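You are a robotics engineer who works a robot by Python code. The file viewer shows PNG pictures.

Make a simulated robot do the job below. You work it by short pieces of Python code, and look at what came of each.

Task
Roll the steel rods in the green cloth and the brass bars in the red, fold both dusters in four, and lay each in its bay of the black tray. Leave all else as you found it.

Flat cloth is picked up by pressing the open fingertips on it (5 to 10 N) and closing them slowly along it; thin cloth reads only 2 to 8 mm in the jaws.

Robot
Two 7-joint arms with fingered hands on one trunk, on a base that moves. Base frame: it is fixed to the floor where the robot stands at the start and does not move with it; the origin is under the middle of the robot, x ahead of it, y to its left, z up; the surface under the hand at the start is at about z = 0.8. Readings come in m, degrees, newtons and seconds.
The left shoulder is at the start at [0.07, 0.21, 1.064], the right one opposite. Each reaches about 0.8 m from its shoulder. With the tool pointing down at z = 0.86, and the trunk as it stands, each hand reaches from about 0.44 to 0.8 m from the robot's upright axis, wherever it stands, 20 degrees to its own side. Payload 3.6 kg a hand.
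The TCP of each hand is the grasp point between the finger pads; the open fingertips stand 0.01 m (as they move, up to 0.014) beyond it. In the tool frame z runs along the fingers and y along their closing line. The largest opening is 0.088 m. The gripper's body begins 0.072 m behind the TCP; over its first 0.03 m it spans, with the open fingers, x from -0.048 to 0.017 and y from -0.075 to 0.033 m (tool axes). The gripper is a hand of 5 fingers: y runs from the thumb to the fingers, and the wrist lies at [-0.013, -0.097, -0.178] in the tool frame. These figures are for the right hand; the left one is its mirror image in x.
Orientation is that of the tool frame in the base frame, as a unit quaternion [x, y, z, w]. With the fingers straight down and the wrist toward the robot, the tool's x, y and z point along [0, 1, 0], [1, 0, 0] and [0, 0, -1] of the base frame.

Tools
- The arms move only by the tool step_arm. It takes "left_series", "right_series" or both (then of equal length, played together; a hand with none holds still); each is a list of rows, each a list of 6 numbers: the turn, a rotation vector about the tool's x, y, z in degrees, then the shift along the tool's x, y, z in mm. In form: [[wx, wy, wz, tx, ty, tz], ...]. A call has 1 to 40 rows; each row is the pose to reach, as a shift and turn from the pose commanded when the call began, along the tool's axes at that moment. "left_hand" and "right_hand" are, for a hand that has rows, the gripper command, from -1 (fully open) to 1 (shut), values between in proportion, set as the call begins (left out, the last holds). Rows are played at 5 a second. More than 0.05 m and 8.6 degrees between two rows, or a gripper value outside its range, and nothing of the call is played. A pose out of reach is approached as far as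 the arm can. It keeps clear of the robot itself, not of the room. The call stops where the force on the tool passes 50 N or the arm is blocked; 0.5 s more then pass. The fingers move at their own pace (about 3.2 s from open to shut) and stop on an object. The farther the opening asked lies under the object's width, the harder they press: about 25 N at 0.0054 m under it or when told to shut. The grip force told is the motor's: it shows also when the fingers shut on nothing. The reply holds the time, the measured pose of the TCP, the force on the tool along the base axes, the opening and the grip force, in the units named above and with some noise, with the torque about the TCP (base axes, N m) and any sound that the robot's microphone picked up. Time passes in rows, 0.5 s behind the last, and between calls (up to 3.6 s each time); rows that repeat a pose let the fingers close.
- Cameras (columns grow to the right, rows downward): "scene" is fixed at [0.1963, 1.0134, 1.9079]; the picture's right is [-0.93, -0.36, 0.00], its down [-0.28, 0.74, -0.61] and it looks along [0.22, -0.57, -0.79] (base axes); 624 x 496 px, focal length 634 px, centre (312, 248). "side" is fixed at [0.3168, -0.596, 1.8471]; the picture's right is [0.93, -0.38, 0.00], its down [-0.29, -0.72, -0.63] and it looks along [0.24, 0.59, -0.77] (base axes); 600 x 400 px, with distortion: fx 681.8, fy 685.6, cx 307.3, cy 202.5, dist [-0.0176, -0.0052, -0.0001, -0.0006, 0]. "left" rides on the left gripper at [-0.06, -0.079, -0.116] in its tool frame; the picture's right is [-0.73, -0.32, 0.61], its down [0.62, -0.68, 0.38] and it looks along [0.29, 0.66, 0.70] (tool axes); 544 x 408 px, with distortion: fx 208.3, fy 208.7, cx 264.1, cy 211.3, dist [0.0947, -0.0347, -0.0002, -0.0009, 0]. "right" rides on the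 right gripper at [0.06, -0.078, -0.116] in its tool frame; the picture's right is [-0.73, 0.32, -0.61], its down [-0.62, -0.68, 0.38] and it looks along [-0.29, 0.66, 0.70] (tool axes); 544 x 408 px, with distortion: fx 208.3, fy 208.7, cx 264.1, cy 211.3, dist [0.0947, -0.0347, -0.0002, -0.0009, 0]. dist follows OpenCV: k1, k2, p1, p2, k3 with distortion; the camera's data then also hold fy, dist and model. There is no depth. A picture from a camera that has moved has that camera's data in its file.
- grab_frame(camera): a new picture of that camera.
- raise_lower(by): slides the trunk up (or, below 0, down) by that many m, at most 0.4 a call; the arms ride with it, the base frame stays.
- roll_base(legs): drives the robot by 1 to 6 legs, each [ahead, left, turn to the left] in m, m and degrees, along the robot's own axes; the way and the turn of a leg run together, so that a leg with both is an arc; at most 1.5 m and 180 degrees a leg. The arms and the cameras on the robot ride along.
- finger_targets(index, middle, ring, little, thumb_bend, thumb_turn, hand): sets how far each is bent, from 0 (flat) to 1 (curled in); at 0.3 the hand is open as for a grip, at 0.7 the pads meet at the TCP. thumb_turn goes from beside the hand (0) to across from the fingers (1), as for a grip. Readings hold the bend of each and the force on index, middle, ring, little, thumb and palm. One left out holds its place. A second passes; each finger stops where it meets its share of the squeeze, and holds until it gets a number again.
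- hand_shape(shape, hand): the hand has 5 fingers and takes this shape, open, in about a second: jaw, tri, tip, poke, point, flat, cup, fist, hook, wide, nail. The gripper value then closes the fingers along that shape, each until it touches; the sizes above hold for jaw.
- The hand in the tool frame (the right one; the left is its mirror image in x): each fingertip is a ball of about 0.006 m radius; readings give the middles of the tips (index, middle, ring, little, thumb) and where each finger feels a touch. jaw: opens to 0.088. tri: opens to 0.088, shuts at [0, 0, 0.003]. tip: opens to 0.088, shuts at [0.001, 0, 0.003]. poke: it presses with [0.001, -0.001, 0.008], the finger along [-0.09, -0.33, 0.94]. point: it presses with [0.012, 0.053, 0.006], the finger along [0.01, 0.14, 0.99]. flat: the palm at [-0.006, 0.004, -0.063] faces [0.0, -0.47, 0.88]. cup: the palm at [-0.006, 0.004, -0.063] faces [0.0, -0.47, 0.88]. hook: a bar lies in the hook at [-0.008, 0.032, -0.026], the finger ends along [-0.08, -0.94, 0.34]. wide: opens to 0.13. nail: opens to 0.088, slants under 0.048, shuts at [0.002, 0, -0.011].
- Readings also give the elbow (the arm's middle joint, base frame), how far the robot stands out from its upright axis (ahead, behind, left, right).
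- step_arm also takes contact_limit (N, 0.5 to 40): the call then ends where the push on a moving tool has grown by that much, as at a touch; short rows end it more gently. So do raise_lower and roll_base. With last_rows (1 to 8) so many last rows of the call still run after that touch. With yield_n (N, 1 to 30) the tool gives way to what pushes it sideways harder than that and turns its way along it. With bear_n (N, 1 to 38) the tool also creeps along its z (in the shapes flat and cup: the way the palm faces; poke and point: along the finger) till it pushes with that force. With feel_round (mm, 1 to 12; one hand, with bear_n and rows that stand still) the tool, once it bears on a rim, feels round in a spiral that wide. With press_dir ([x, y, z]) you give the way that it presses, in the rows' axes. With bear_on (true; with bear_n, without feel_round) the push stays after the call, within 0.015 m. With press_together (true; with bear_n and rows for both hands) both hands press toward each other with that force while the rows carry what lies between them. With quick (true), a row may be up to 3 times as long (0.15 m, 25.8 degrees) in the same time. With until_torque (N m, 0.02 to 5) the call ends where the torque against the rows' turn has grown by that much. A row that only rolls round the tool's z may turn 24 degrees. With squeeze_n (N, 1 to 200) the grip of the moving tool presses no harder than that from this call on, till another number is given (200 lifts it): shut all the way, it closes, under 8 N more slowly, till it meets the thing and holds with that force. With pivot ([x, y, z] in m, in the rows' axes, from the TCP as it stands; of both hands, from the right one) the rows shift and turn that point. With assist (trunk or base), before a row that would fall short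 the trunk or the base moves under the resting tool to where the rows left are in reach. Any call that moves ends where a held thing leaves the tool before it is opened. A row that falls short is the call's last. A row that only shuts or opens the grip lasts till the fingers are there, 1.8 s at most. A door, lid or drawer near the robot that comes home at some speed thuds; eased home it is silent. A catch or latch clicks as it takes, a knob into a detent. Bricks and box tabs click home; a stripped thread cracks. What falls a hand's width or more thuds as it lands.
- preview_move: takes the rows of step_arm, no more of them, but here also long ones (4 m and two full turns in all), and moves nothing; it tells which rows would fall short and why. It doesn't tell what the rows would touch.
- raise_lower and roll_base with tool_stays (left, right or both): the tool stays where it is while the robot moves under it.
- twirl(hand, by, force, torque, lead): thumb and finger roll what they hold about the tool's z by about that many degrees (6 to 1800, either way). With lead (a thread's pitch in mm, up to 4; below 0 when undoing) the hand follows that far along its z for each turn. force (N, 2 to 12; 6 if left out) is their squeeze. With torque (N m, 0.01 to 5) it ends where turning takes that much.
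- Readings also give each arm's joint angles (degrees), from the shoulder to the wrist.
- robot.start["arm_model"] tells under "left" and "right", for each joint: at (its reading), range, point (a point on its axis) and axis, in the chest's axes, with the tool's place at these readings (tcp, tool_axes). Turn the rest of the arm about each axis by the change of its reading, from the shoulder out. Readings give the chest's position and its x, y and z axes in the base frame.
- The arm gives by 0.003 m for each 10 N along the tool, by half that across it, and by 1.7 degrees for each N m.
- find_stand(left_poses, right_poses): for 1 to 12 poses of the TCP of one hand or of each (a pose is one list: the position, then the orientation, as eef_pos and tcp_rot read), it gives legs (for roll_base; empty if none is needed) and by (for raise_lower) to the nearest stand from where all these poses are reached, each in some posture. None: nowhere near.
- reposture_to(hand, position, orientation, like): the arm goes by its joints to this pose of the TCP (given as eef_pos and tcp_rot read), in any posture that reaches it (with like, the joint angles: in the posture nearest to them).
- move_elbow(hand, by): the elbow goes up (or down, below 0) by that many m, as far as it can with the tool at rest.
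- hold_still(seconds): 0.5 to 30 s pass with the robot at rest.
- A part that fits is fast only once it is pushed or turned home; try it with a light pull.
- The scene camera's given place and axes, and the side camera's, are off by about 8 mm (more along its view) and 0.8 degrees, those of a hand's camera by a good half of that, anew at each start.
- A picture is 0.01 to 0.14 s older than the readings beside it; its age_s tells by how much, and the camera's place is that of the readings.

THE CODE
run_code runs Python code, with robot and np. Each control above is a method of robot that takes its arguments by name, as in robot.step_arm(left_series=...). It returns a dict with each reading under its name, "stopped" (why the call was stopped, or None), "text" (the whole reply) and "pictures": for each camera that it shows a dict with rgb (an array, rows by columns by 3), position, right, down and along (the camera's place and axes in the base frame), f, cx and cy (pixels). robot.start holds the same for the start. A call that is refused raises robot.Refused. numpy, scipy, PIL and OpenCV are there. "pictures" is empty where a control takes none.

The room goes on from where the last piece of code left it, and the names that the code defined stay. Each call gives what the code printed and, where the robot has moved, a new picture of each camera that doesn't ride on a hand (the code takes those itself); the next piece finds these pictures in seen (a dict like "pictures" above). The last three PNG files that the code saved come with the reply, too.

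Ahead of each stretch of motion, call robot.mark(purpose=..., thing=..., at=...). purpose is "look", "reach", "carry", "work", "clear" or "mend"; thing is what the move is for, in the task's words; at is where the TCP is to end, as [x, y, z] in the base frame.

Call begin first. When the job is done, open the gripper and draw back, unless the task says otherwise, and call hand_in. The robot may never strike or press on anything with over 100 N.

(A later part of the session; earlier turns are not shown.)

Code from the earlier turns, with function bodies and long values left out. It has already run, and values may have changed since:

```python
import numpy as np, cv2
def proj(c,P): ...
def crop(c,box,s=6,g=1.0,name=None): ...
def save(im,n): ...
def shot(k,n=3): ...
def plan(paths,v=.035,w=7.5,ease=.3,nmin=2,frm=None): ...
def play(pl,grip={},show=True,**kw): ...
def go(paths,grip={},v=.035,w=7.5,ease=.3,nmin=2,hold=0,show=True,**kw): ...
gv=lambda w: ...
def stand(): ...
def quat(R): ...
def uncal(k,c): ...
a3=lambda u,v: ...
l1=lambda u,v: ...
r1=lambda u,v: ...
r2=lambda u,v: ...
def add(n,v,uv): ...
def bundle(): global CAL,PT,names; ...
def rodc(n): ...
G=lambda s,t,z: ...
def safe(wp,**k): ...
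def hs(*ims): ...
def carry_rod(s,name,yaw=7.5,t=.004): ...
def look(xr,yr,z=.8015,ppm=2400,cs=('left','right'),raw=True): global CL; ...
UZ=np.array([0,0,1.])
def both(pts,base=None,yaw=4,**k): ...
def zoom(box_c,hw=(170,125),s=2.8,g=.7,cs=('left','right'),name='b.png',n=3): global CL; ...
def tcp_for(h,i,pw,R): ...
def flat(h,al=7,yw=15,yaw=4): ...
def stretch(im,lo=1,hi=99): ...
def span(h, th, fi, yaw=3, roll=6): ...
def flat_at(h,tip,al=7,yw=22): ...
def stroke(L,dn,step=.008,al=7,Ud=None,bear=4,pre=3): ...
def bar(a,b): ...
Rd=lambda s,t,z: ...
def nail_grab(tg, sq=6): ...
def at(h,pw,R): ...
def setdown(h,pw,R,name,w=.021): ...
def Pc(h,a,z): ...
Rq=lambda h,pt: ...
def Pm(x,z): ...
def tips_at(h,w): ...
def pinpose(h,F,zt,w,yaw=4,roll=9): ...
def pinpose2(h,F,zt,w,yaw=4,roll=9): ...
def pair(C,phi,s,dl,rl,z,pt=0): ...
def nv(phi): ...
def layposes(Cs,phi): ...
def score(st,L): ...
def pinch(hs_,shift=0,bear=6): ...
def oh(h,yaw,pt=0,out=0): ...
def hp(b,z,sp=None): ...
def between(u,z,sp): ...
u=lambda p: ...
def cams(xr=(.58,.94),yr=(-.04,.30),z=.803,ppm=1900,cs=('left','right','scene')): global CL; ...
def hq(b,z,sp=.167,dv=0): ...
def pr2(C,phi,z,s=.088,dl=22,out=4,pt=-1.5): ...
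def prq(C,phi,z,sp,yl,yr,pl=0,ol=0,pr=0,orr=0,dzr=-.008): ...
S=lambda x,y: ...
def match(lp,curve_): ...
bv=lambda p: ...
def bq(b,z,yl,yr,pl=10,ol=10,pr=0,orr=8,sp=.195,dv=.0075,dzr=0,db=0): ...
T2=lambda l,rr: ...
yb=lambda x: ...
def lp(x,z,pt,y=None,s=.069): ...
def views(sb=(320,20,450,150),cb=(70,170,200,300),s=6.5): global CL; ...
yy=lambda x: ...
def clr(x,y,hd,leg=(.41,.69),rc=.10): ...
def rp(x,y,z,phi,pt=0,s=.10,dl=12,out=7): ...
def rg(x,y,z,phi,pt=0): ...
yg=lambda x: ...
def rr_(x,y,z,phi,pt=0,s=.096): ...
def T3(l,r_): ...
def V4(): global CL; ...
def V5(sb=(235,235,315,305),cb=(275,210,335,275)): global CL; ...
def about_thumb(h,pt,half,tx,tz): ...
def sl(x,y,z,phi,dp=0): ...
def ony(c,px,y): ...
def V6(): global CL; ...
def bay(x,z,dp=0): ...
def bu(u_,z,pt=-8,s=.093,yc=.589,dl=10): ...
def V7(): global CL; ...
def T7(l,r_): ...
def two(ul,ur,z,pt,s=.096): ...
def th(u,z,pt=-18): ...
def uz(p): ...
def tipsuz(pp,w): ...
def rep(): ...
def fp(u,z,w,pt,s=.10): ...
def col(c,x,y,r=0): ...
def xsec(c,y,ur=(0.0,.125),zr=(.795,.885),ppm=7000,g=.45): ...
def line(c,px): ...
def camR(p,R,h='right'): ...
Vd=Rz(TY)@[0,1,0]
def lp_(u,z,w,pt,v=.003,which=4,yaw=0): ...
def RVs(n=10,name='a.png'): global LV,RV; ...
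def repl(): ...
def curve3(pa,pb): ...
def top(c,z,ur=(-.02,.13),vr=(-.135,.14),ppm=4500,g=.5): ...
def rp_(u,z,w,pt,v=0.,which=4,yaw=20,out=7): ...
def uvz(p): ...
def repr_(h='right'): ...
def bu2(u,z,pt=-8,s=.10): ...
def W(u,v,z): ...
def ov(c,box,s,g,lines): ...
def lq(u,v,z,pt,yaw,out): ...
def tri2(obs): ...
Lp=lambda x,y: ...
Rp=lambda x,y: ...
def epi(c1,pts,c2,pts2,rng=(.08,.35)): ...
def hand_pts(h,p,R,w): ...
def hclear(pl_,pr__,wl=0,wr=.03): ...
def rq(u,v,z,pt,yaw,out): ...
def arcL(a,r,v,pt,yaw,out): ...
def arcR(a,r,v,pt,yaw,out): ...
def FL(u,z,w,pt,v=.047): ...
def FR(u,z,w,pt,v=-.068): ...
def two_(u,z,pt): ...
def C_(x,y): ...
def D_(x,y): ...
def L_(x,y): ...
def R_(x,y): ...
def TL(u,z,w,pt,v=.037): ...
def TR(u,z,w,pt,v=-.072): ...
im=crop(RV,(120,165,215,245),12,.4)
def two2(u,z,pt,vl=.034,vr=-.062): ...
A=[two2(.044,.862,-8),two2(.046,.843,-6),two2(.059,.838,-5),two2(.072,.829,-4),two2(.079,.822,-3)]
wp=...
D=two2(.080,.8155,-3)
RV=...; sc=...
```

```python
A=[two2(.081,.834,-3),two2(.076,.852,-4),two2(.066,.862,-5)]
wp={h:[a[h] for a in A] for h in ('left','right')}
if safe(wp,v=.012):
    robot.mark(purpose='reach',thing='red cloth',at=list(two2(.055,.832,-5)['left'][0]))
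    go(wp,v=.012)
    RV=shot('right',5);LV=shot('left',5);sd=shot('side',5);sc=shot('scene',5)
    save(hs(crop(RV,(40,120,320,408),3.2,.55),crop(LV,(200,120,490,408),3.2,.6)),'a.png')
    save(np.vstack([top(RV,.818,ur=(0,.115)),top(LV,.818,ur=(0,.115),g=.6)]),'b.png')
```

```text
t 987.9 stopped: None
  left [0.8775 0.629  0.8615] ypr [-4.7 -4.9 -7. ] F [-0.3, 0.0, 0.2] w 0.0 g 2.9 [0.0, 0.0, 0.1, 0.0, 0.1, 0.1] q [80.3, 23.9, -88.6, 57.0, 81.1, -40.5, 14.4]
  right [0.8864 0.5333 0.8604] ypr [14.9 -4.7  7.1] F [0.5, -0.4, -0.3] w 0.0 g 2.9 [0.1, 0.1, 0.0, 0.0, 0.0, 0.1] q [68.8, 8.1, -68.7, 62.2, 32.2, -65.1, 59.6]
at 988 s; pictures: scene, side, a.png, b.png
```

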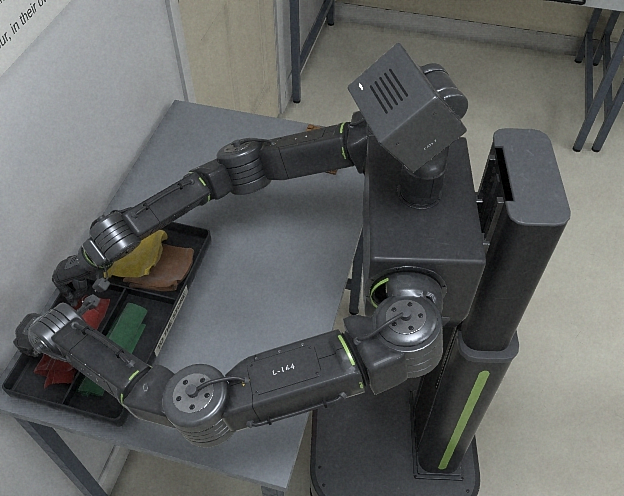

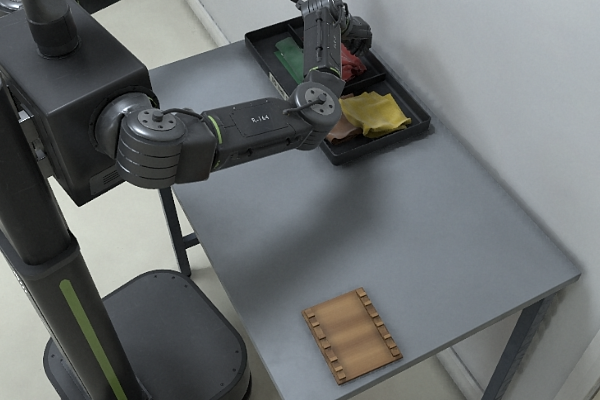

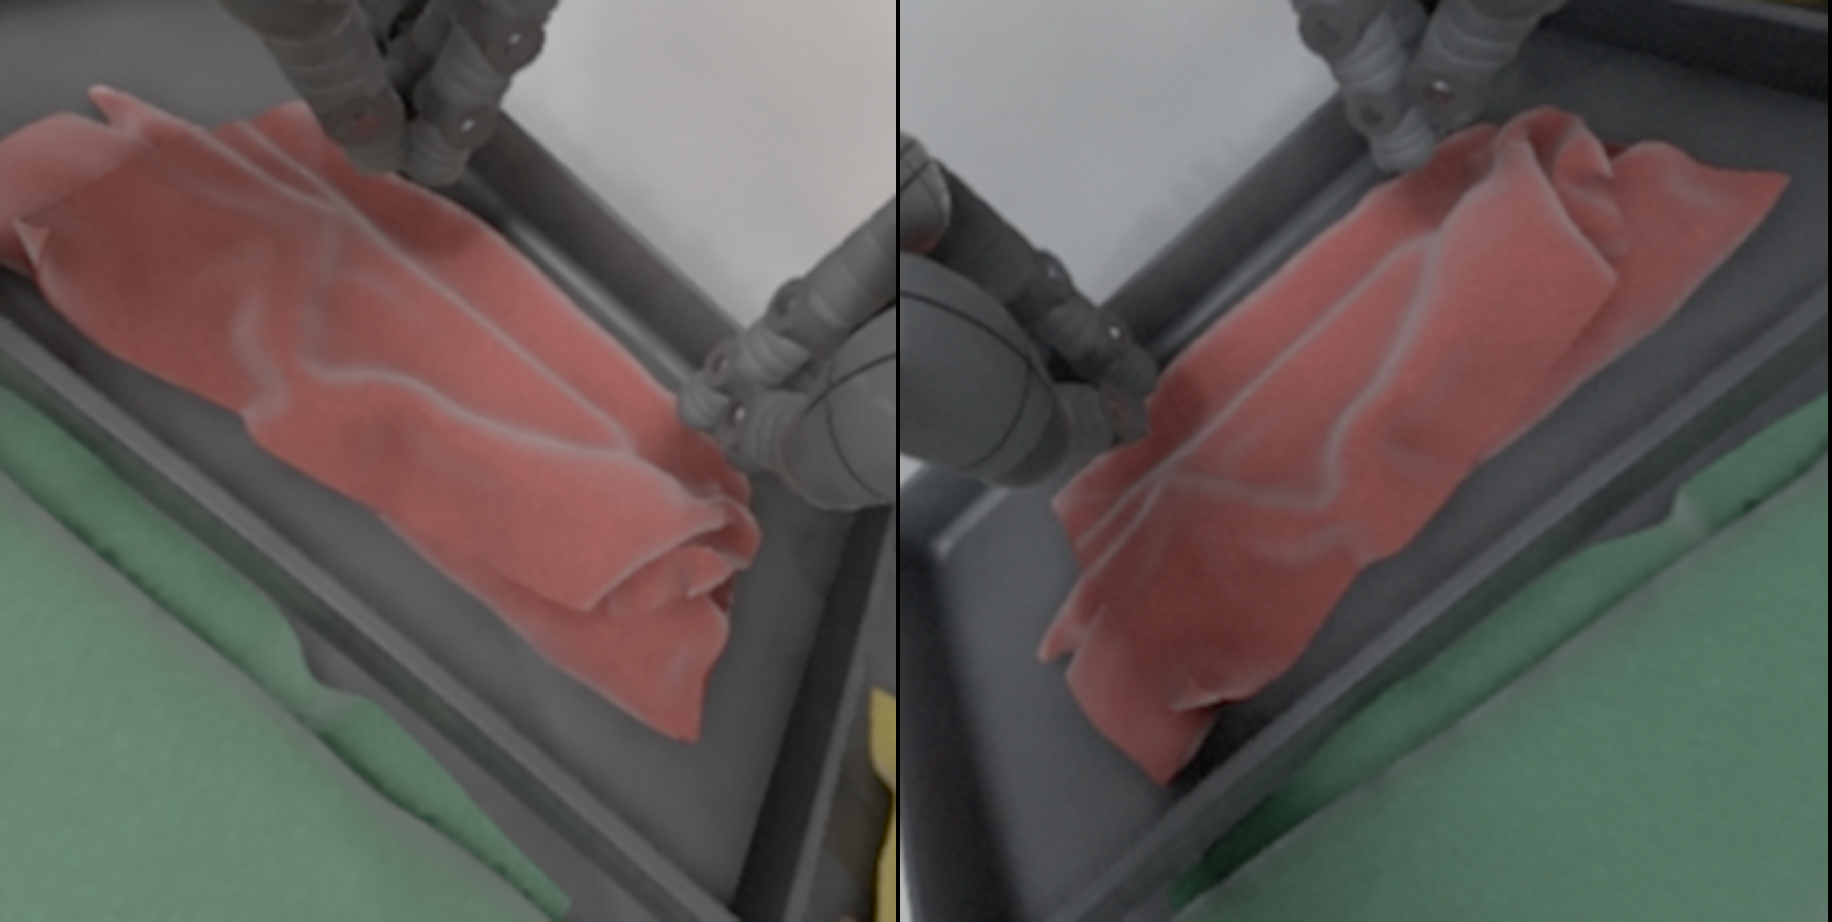

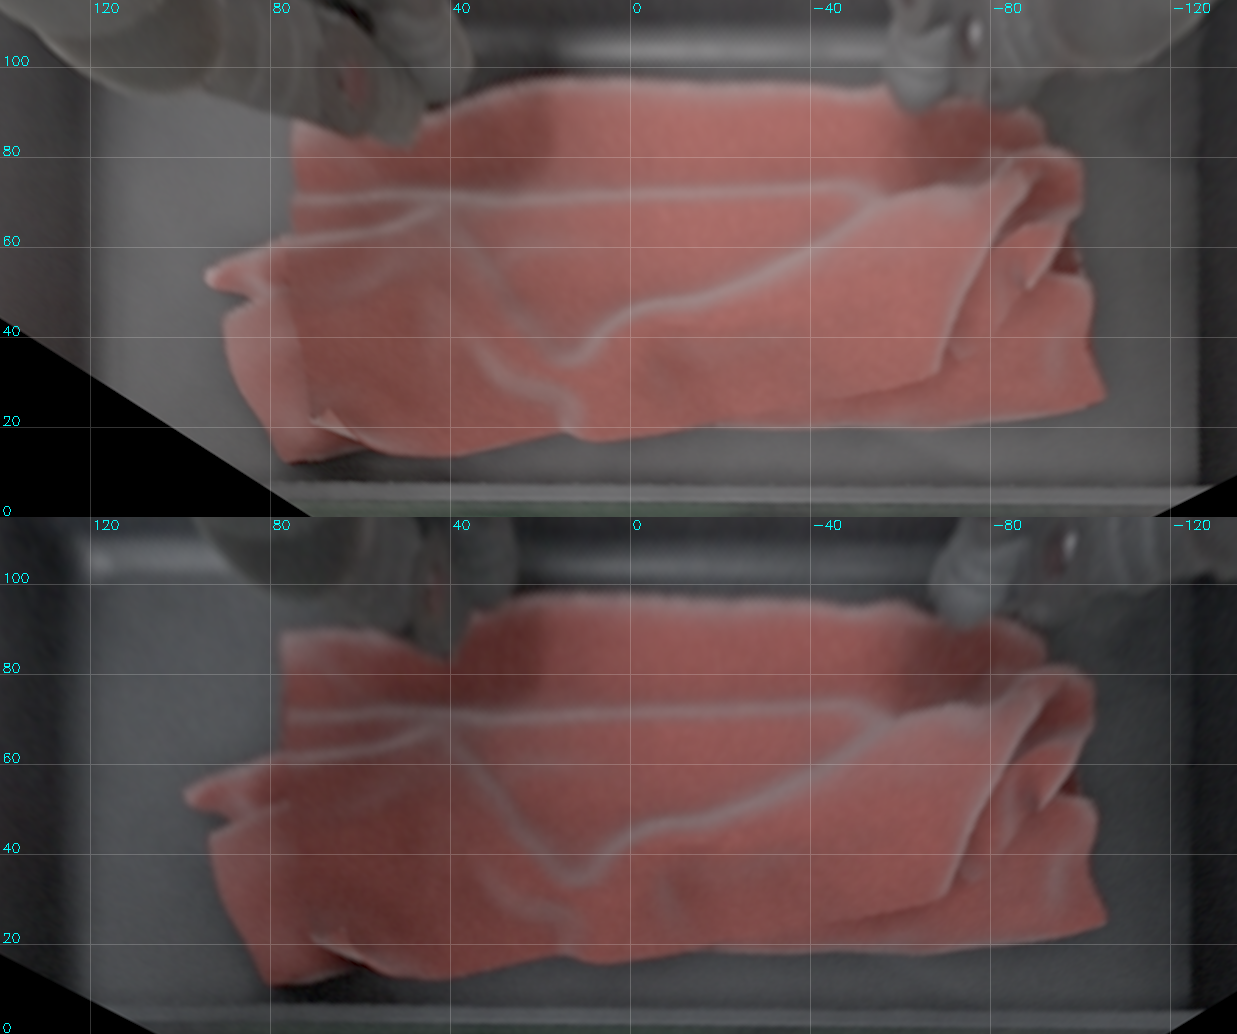

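```python
A=[two2(.076,.845,-4,.026),two2(.077,.833,-3,.026),two2(.070,.8308,-3,.026),two2(.055,.8308,-2,.026),two2(.040,.8308,-1,.026)]
for a in A: a['right']=(a['right'][0]-.008*Vd+.0007*UZ,a['right'][1])
wp={h:[a[h] for a in A] for h in ('left','right')}
print([hclear(a['left'],a['right'],0,0) for a in A][-1])
if safe(wp,v=.008):
    robot.mark(purpose='work',thing='red cloth',at=list(A[-1]['left'][0]))
    go(wp,v=.006,ease=.15,hold=2)
    repr_('left');repr_('right')
    RV=shot('right',5);LV=shot('left',5);sd=shot('side',5);sc=shot('scene',5)
    save(hs(crop(RV,(20,100,320,408),3,.55),crop(LV,(190,100,490,408),3,.6)),'a.png')
    save(np.vstack([top(RV,.818,ur=(0,.115)),top(LV,.818,ur=(0,.115),g=.6)]),'b.png')
```

```text
(np.float64(-0.01), np.float64(0.889))
t 991.9 stopped: None
  left [0.853  0.6184 0.8311] ypr [-4.1 -0.9 -7.1] F [-0.2, -0.5, 0.1] w 0.0 g 13.8 [0.0, 0.0, 0.0, 0.0, 0.0, 0.1] q [78.2, 25.4, -89.9, 62.1, 76.9, -42.4, 20.6]
  right [0.8612 0.5228 0.8321] ypr [14.9 -1.3  7.1] F [0.0, -0.7, -0.1] w 0.0 g 13.8 [0.0, 0.0, 0.0, 0.0, 0.0, 0.0] q [65.0, 10.2, -68.4, 67.4, 32.0, -67.8, 61.0]
left [-0.23, -0.46, 0.13] None [(0.0373, 0.0177, 0.8288), (0.0413, 0.0331, 0.8256), (0.0429, 0.0488, 0.8279), (0.0463, 0.061, 0.8373), (0.0385, 0.0252, 0.8302)]
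right [-0.2, -0.54, 0.11] None [(0.0387, -0.0661, 0.83), (0.0413, -0.0798, 0.8264), (0.0421, -0.0934, 0.8296), (0.0456, -0.1063, 0.8383), (0.0471, -0.0716, 0.8339)]
at 992 s; pictures: scene, side, a.png, b.png
```

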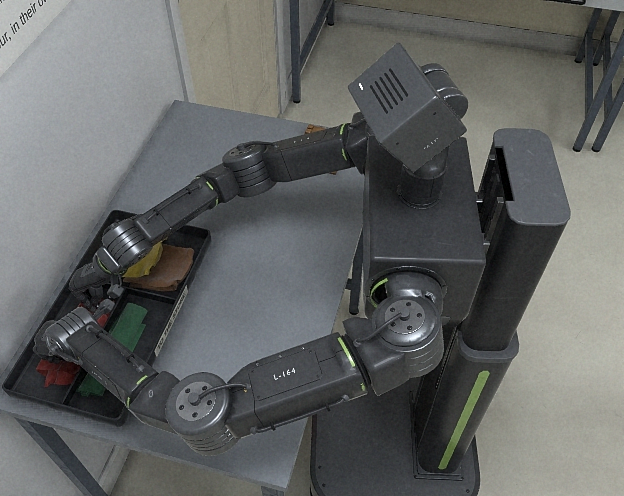

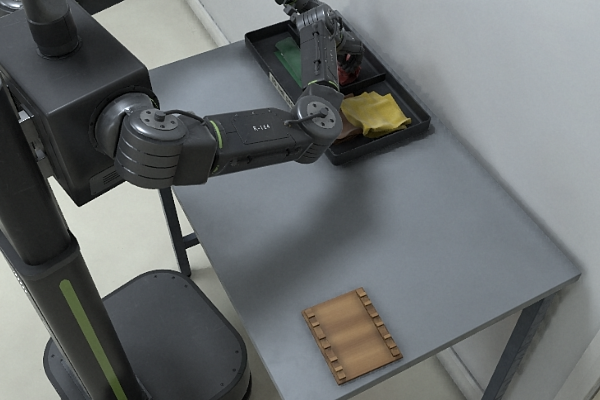

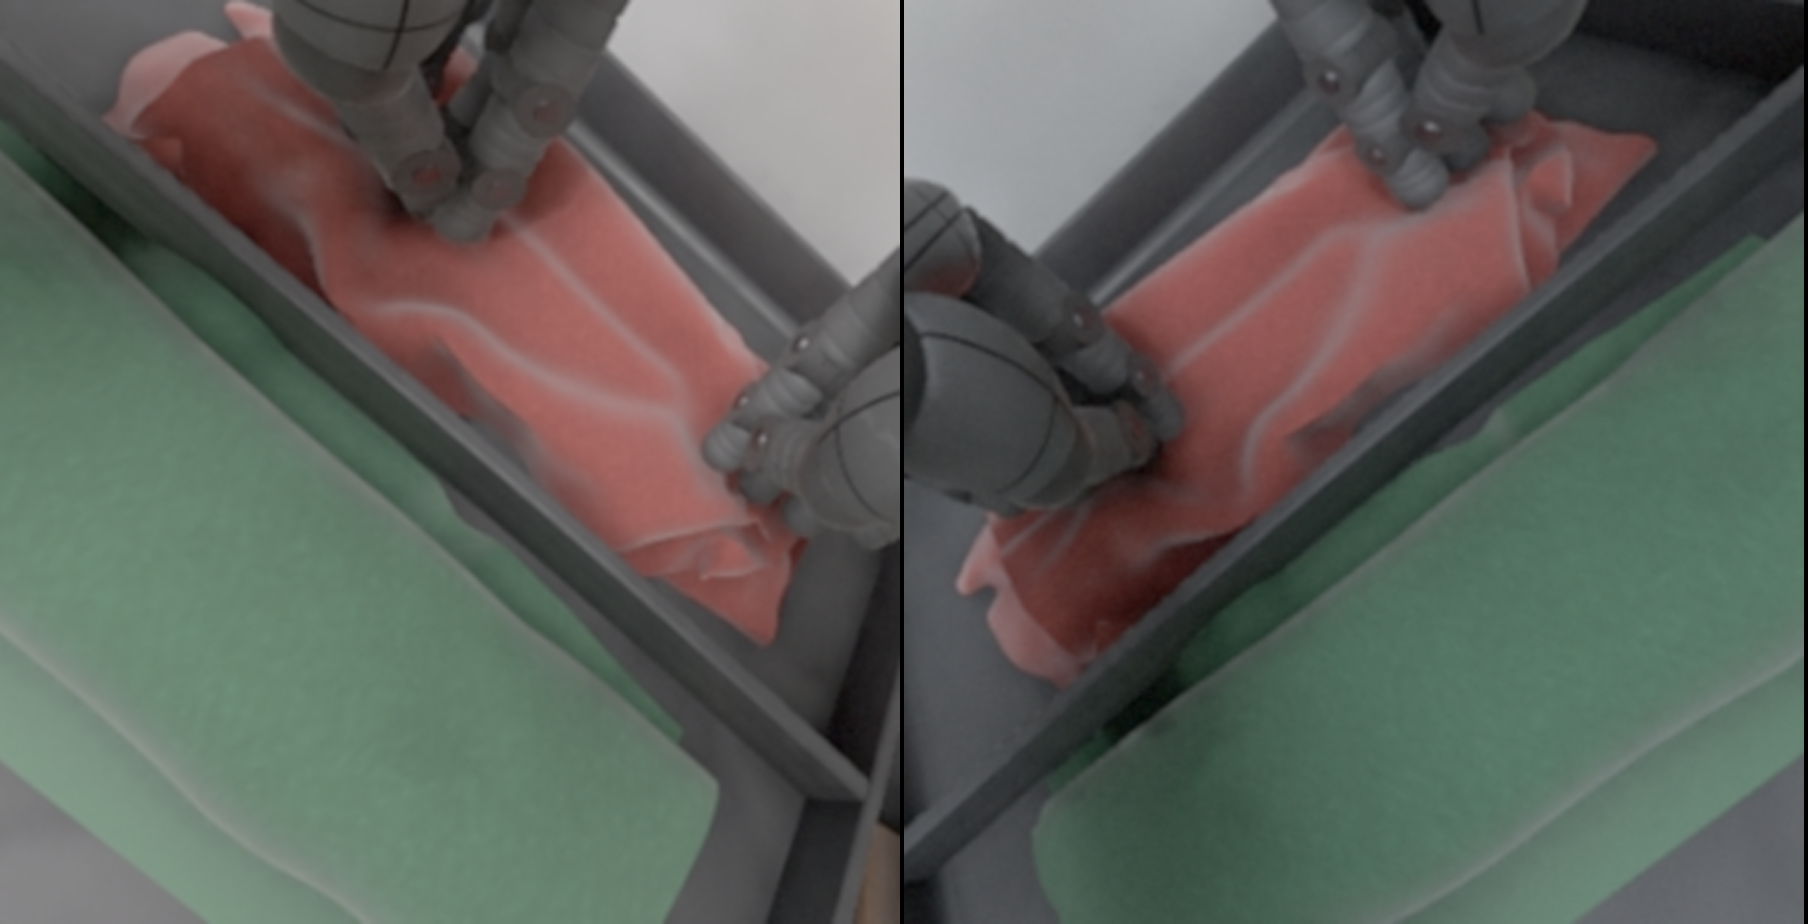

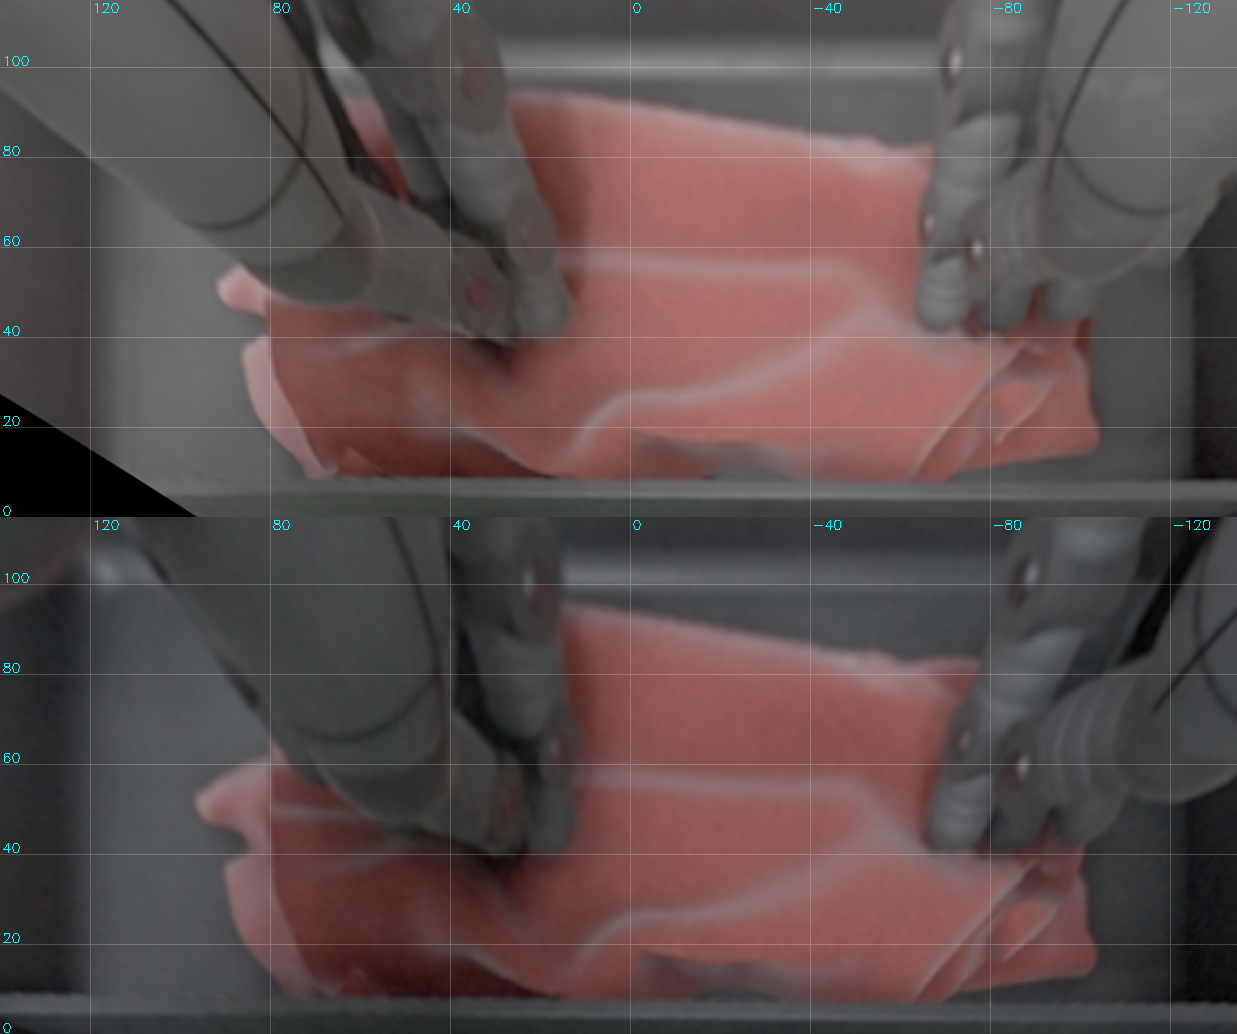

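```python
print(repr_('left'), repr_('right'))
```

```text
left [-0.23, -0.46, 0.13] None [(0.0373, 0.0177, 0.8288), (0.0413, 0.0331, 0.8256), (0.0429, 0.0488, 0.8279), (0.0463, 0.061, 0.8373), (0.0385, 0.0252, 0.8302)]
right [-0.2, -0.54, 0.11] None [(0.0387, -0.0661, 0.83), (0.0413, -0.0798, 0.8264), (0.0421, -0.0934, 0.8296), (0.0456, -0.1063, 0.8383), (0.0471, -0.0716, 0.8339)]
None None
at 992 s; pictures: none, as the robot has not moved
```

```python
side=shot('side',4);scene=shot('scene',4);L=shot('left');R=shot('right')
save(hs(crop(side,(235,0,445,175),4.4,.75),crop(scene,(0,200,220,430),3.4,.75)),'a.png')
save(hs(crop(L,(0,0,544,408),1.7,.7),crop(R,(0,0,544,408),1.7,.7)),'b.png')
save(np.vstack([top(side,.822),top(scene,.822)]),'c.png')
```

```text
at 995 s; pictures: a.png, b.png, c.png
```

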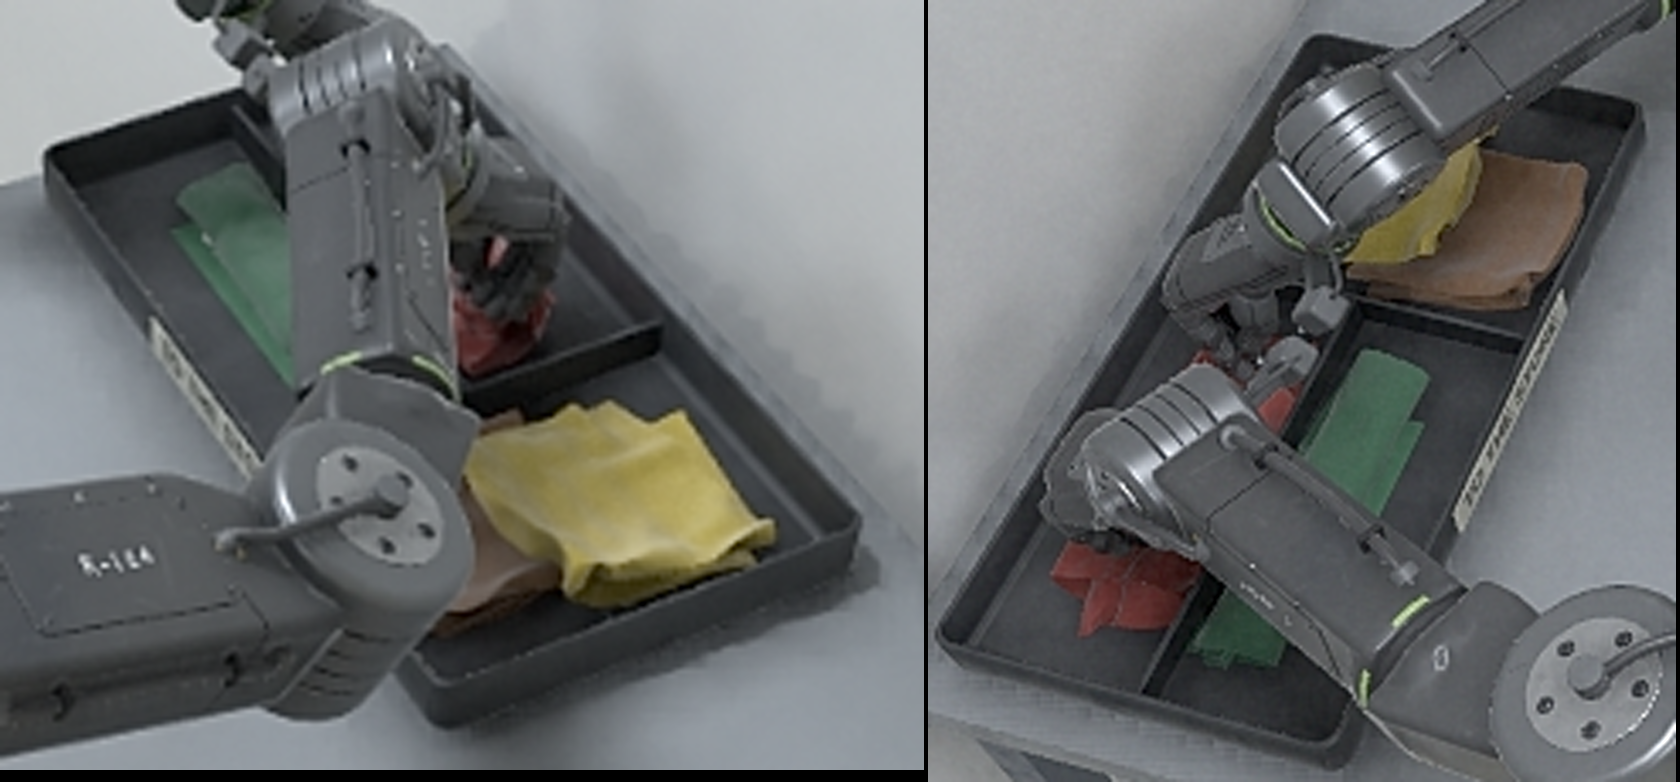

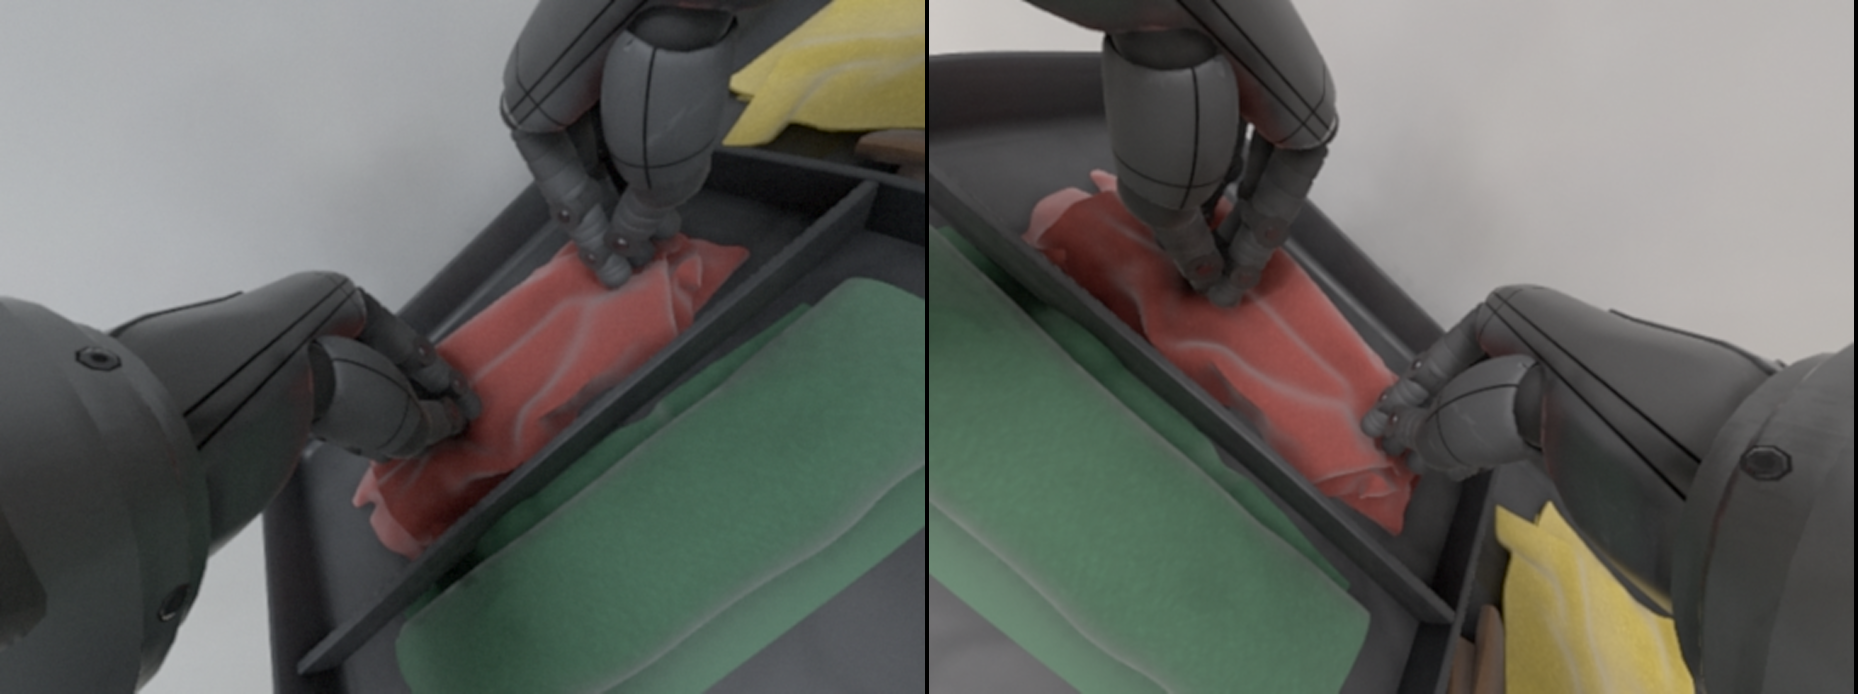

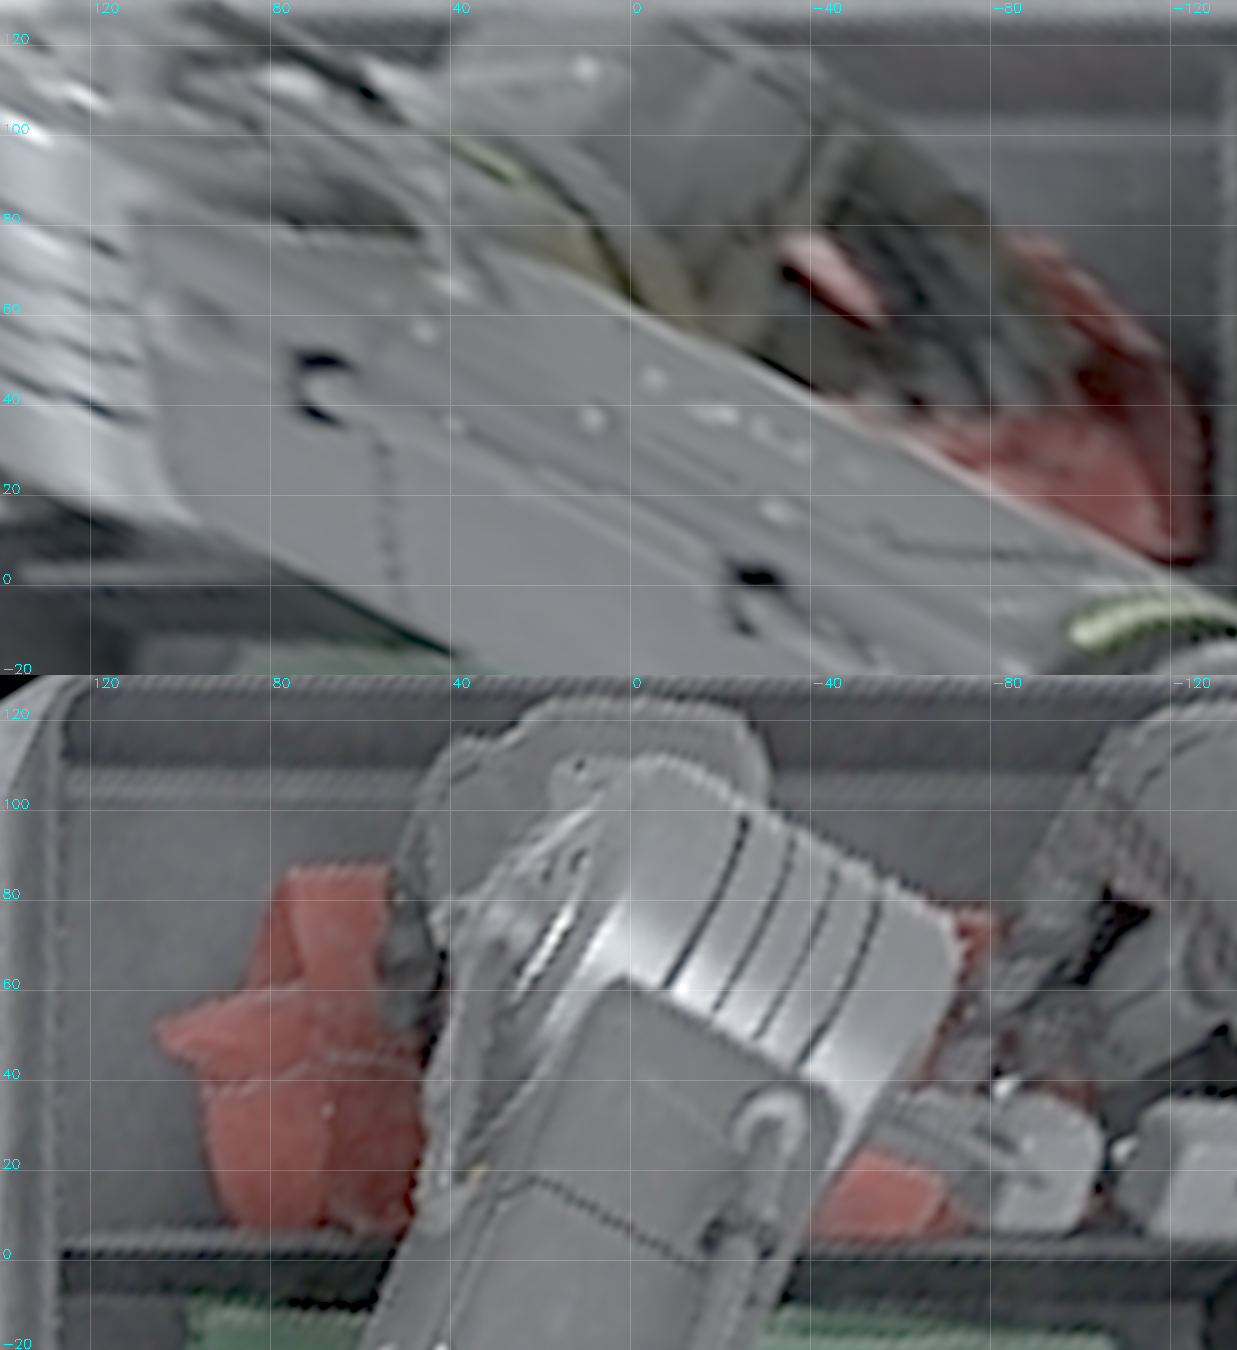

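```python
robot.mark(purpose='work',thing='red cloth with the brass bars',at=[float(x) for x in W(.029,-.068,.8285)])
wp={'left':[lq(.039,.026,.8288,-1,-4.7,7),lq(.034,.026,.8285,-1,-4.7,7),lq(.029,.026,.8285,-1,-4.7,7)],
    'right':[rq(.039,-.069,.8292,-1,15.3,7),rq(.034,-.069,.829,-1,15.3,7),rq(.029,-.069,.829,-1,15.3,7)]}
if safe(wp,v=.003):
    r=go(wp,v=.003,hold=2,contact_limit=9)
repr_('left');repr_('right')
side=shot('side',4);scene=shot('scene',4);L=shot('left');R=shot('right')
save(hs(crop(L,(150,80,480,360),2.7,.7),crop(R,(30,80,360,360),2.7,.7)),'b.png')
save(np.vstack([top(side,.822),top(scene,.822)]),'c.png')
```

```text
t 996.9 stopped: None
  left [0.8417 0.6177 0.8287] ypr [-4.6 -0.8 -7.1] F [0.2, -0.3, 0.9] w 0.0 g 14.2 [0.0, 0.0, 0.1, 0.0, 0.1, 0.0] q [79.2, 27.7, -92.4, 66.3, 76.6, -41.3, 23.0]
  right [0.8506 0.523  0.8289] ypr [15.3 -0.8  6.9] F [0.7, -1.0, -0.6] w 0.0 g 14.2 [0.0, 0.1, 0.0, 0.0, 0.0, 0.1] q [64.2, 10.7, -68.5, 69.9, 31.6, -69.2, 61.9]
left [0.25, -0.13, 0.92] None [(0.0259, 0.0181, 0.8264), (0.0301, 0.0334, 0.8232), (0.0318, 0.0491, 0.8255), (0.0353, 0.0613, 0.8349), (0.0272, 0.0255, 0.8278)]
right [0.72, -1.06, -0.35] None [(0.0283, -0.064, 0.8277), (0.0308, -0.0786, 0.8233), (0.0318, -0.0922, 0.8265), (0.0354, -0.1051, 0.8352), (0.0366, -0.0703, 0.8306)]
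at 997 s; pictures: scene, side, b.png, c.png
```

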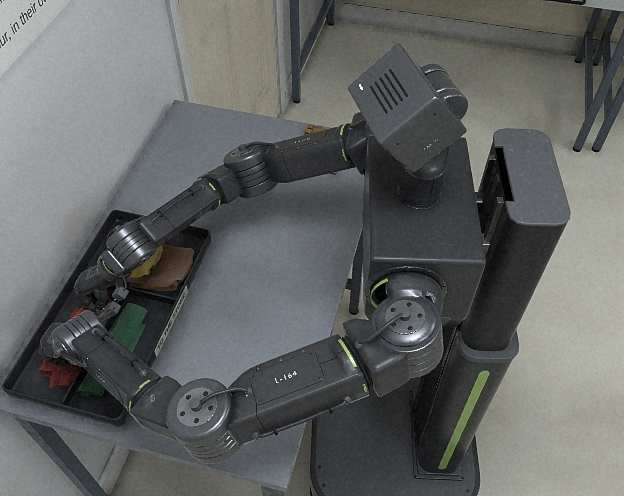

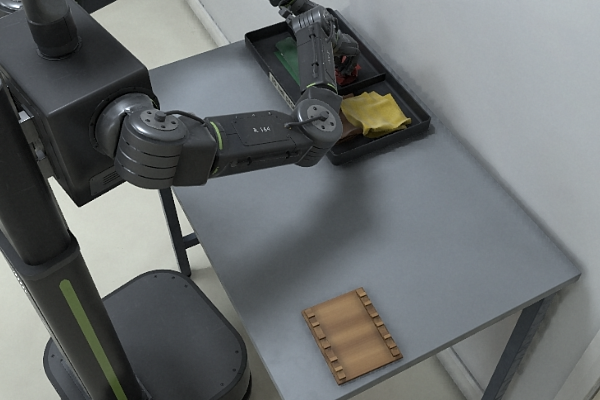

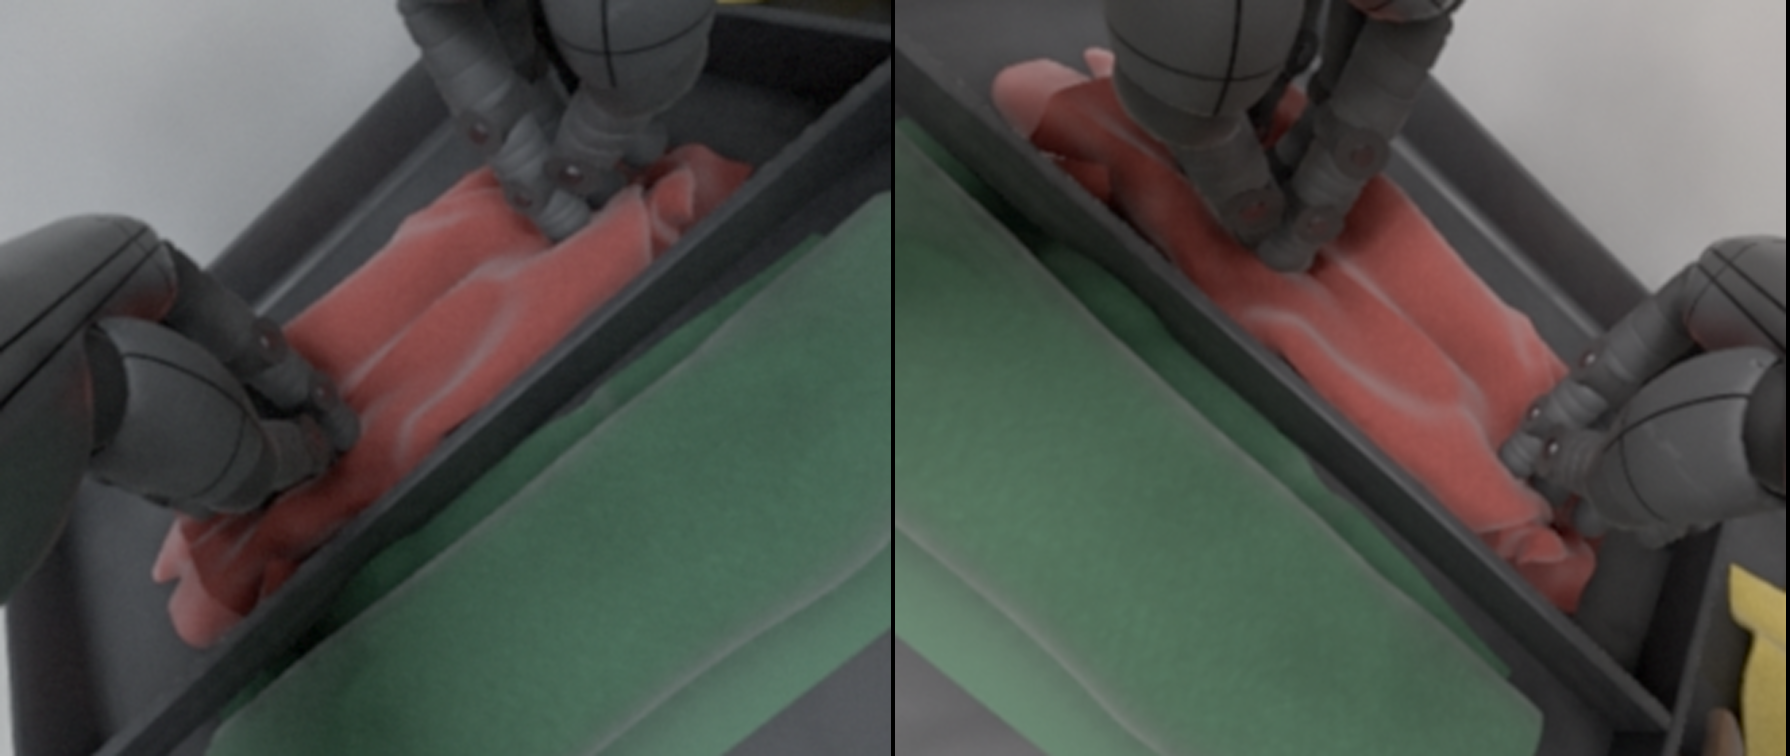

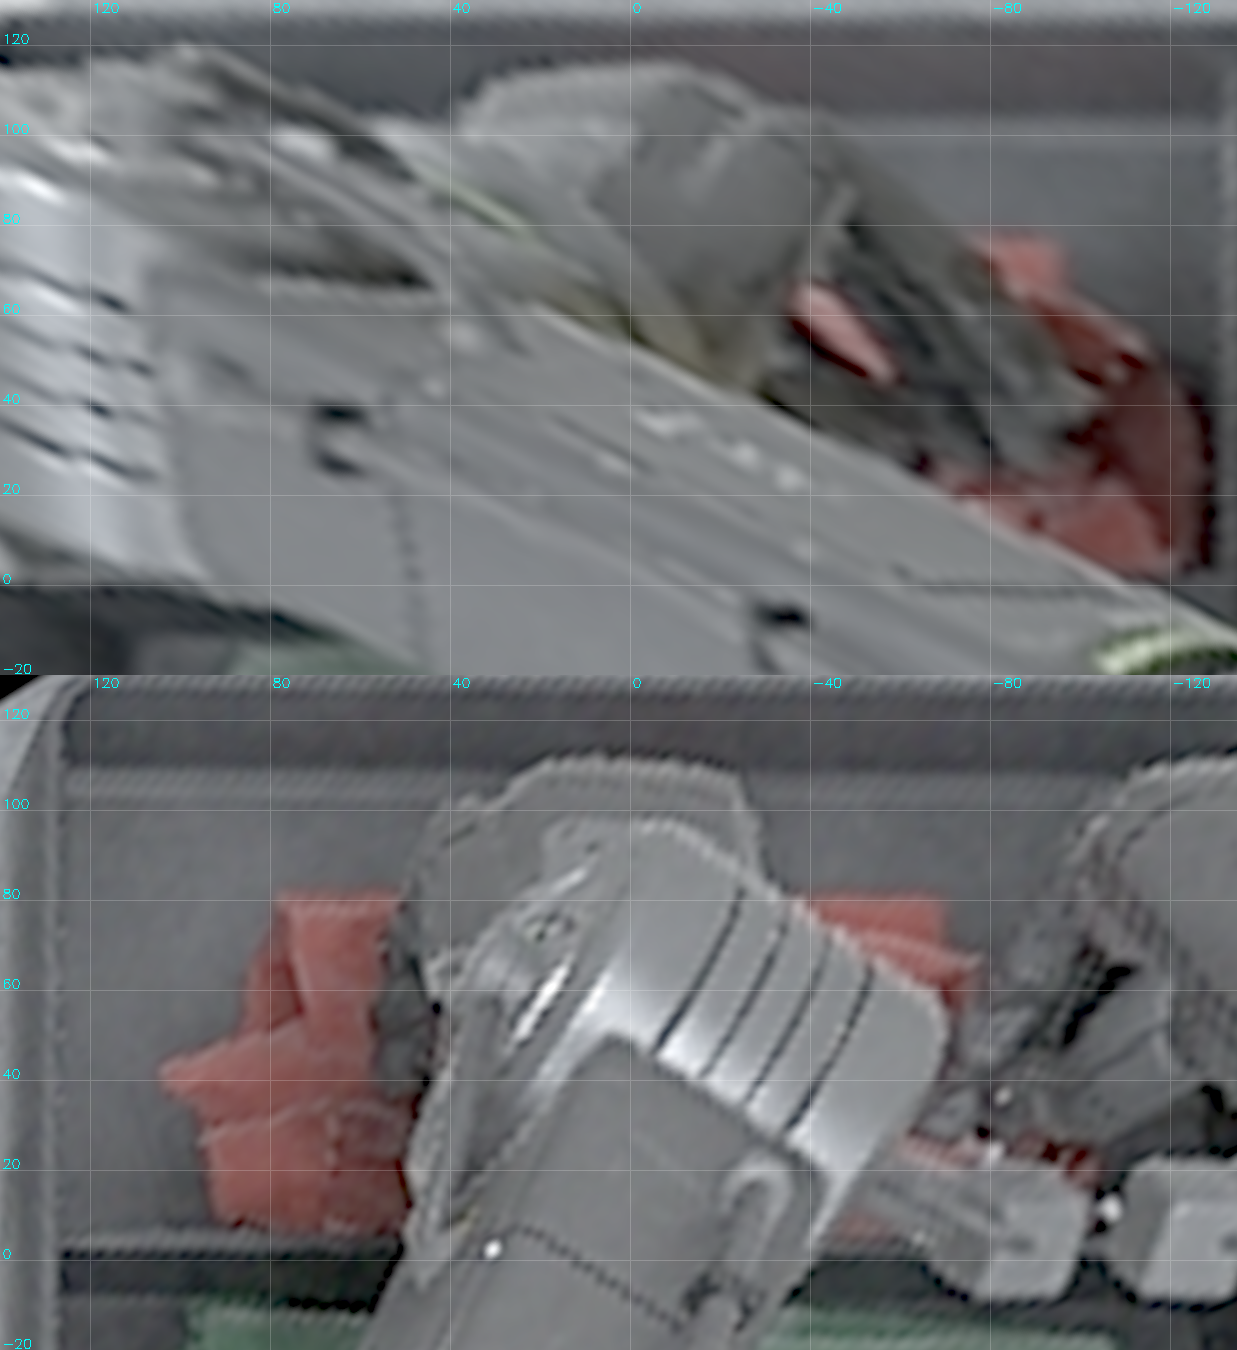

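```python
TIPS=np.array([[0.005,0.049,0.002],[-0.009,0.05,0.003],[-0.023,0.05,0],[-0.036,0.048,-0.016],[0,-0.05,0.001]])
def tipsat(h,q):
    T=TIPS.copy()
    if h=='left': T[:,0]*=-1
    return [uvz(q[0]+q[1]@t) for t in T]
def rake(h,u,v,z,pt=-20,dy=10,out=7):
    Rm=oh(h,5.3+(dy if h=='right' else -dy),pt,out)
    t=TIPS[1].copy()
    if h=='left': t[0]*=-1
    return (W(u,v,z)-Rm@t,Rm)
for h,v in (('left',.04),('right',-.06)):
    for dy,out in ((10,7),(6,3)):
        q=rake(h,.1,v,.811,-20,dy,out);print(h,dy,out,uvz(q[0]),tipsat(h,q))
        sx=1 if h=='right' else -1
        print('   body',[uvz(q[0]+q[1]@np.array([sx*x,y,z])) for x,y,z in ((0,.062,-.04),(0,.033,-.102),(.06,-.078,-.116),(-.013,-.097,-.178))])
for dy,out in ((10,7),(6,3)):
    wp={'left':[lq(.03,.026,.845,-3,-4.7,7),rake('left',.1,.04,.85,-20,dy,out),rake('left',.1,.04,.811,-20,dy,out),rake('left',.068,.04,.811,-20,dy,out)],
        'right':[rq(.03,-.069,.845,-3,15.3,7),rake('right',.1,-.06,.85,-20,dy,out),rake('right',.1,-.06,.811,-20,dy,out),rake('right',.068,-.06,.811,-20,dy,out)]}
    print(dy,out,safe(wp,v=.02))
```

```text
left 10 7 (0.0509, 0.0378, 0.7979) [(0.0963, 0.0266, 0.8133), (0.1, 0.04, 0.811), (0.1015, 0.0542, 0.8121), (0.0968, 0.0699, 0.8248), (0.0045, 0.0438, 0.78)]
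   body [(0.096, 0.0371, 0.8563), (0.0493, 0.0514, 0.9043), (-0.069, 0.0087, 0.8869), (-0.0938, 0.093, 0.9294)]
left 6 3 (0.0512, 0.0353, 0.7972) [(0.0973, 0.0263, 0.8123), (0.1, 0.04, 0.811), (0.1005, 0.0542, 0.8131), (0.0946, 0.0686, 0.8267), (0.0047, 0.0393, 0.7792)]
   body [(0.0959, 0.0337, 0.8559), (0.048, 0.0413, 0.9042), (-0.0669, -0.0082, 0.8826), (-0.0979, 0.0711, 0.9304)]
right 10 7 (0.0509, -0.0578, 0.7979) [(0.0963, -0.0466, 0.8133), (0.1, -0.06, 0.811), (0.1015, -0.0742, 0.8121), (0.0968, -0.0899, 0.8248), (0.0045, -0.0638, 0.78)]
   body [(0.096, -0.0571, 0.8563), (0.0493, -0.0714, 0.9043), (-0.069, -0.0287, 0.8869), (-0.0938, -0.113, 0.9294)]
right 6 3 (0.0512, -0.0553, 0.7972) [(0.0973, -0.0463, 0.8123), (0.1, -0.06, 0.811), (0.1005, -0.0742, 0.8131), (0.0946, -0.0886, 0.8267), (0.0047, -0.0593, 0.7792)]
   body [(0.0959, -0.0537, 0.8559), (0.048, -0.0613, 0.9042), (-0.0669, -0.0118, 0.8826), (-0.0979, -0.0911, 0.9304)]
10 7 True
6 3 True
at 999 s; pictures: scene, side
```

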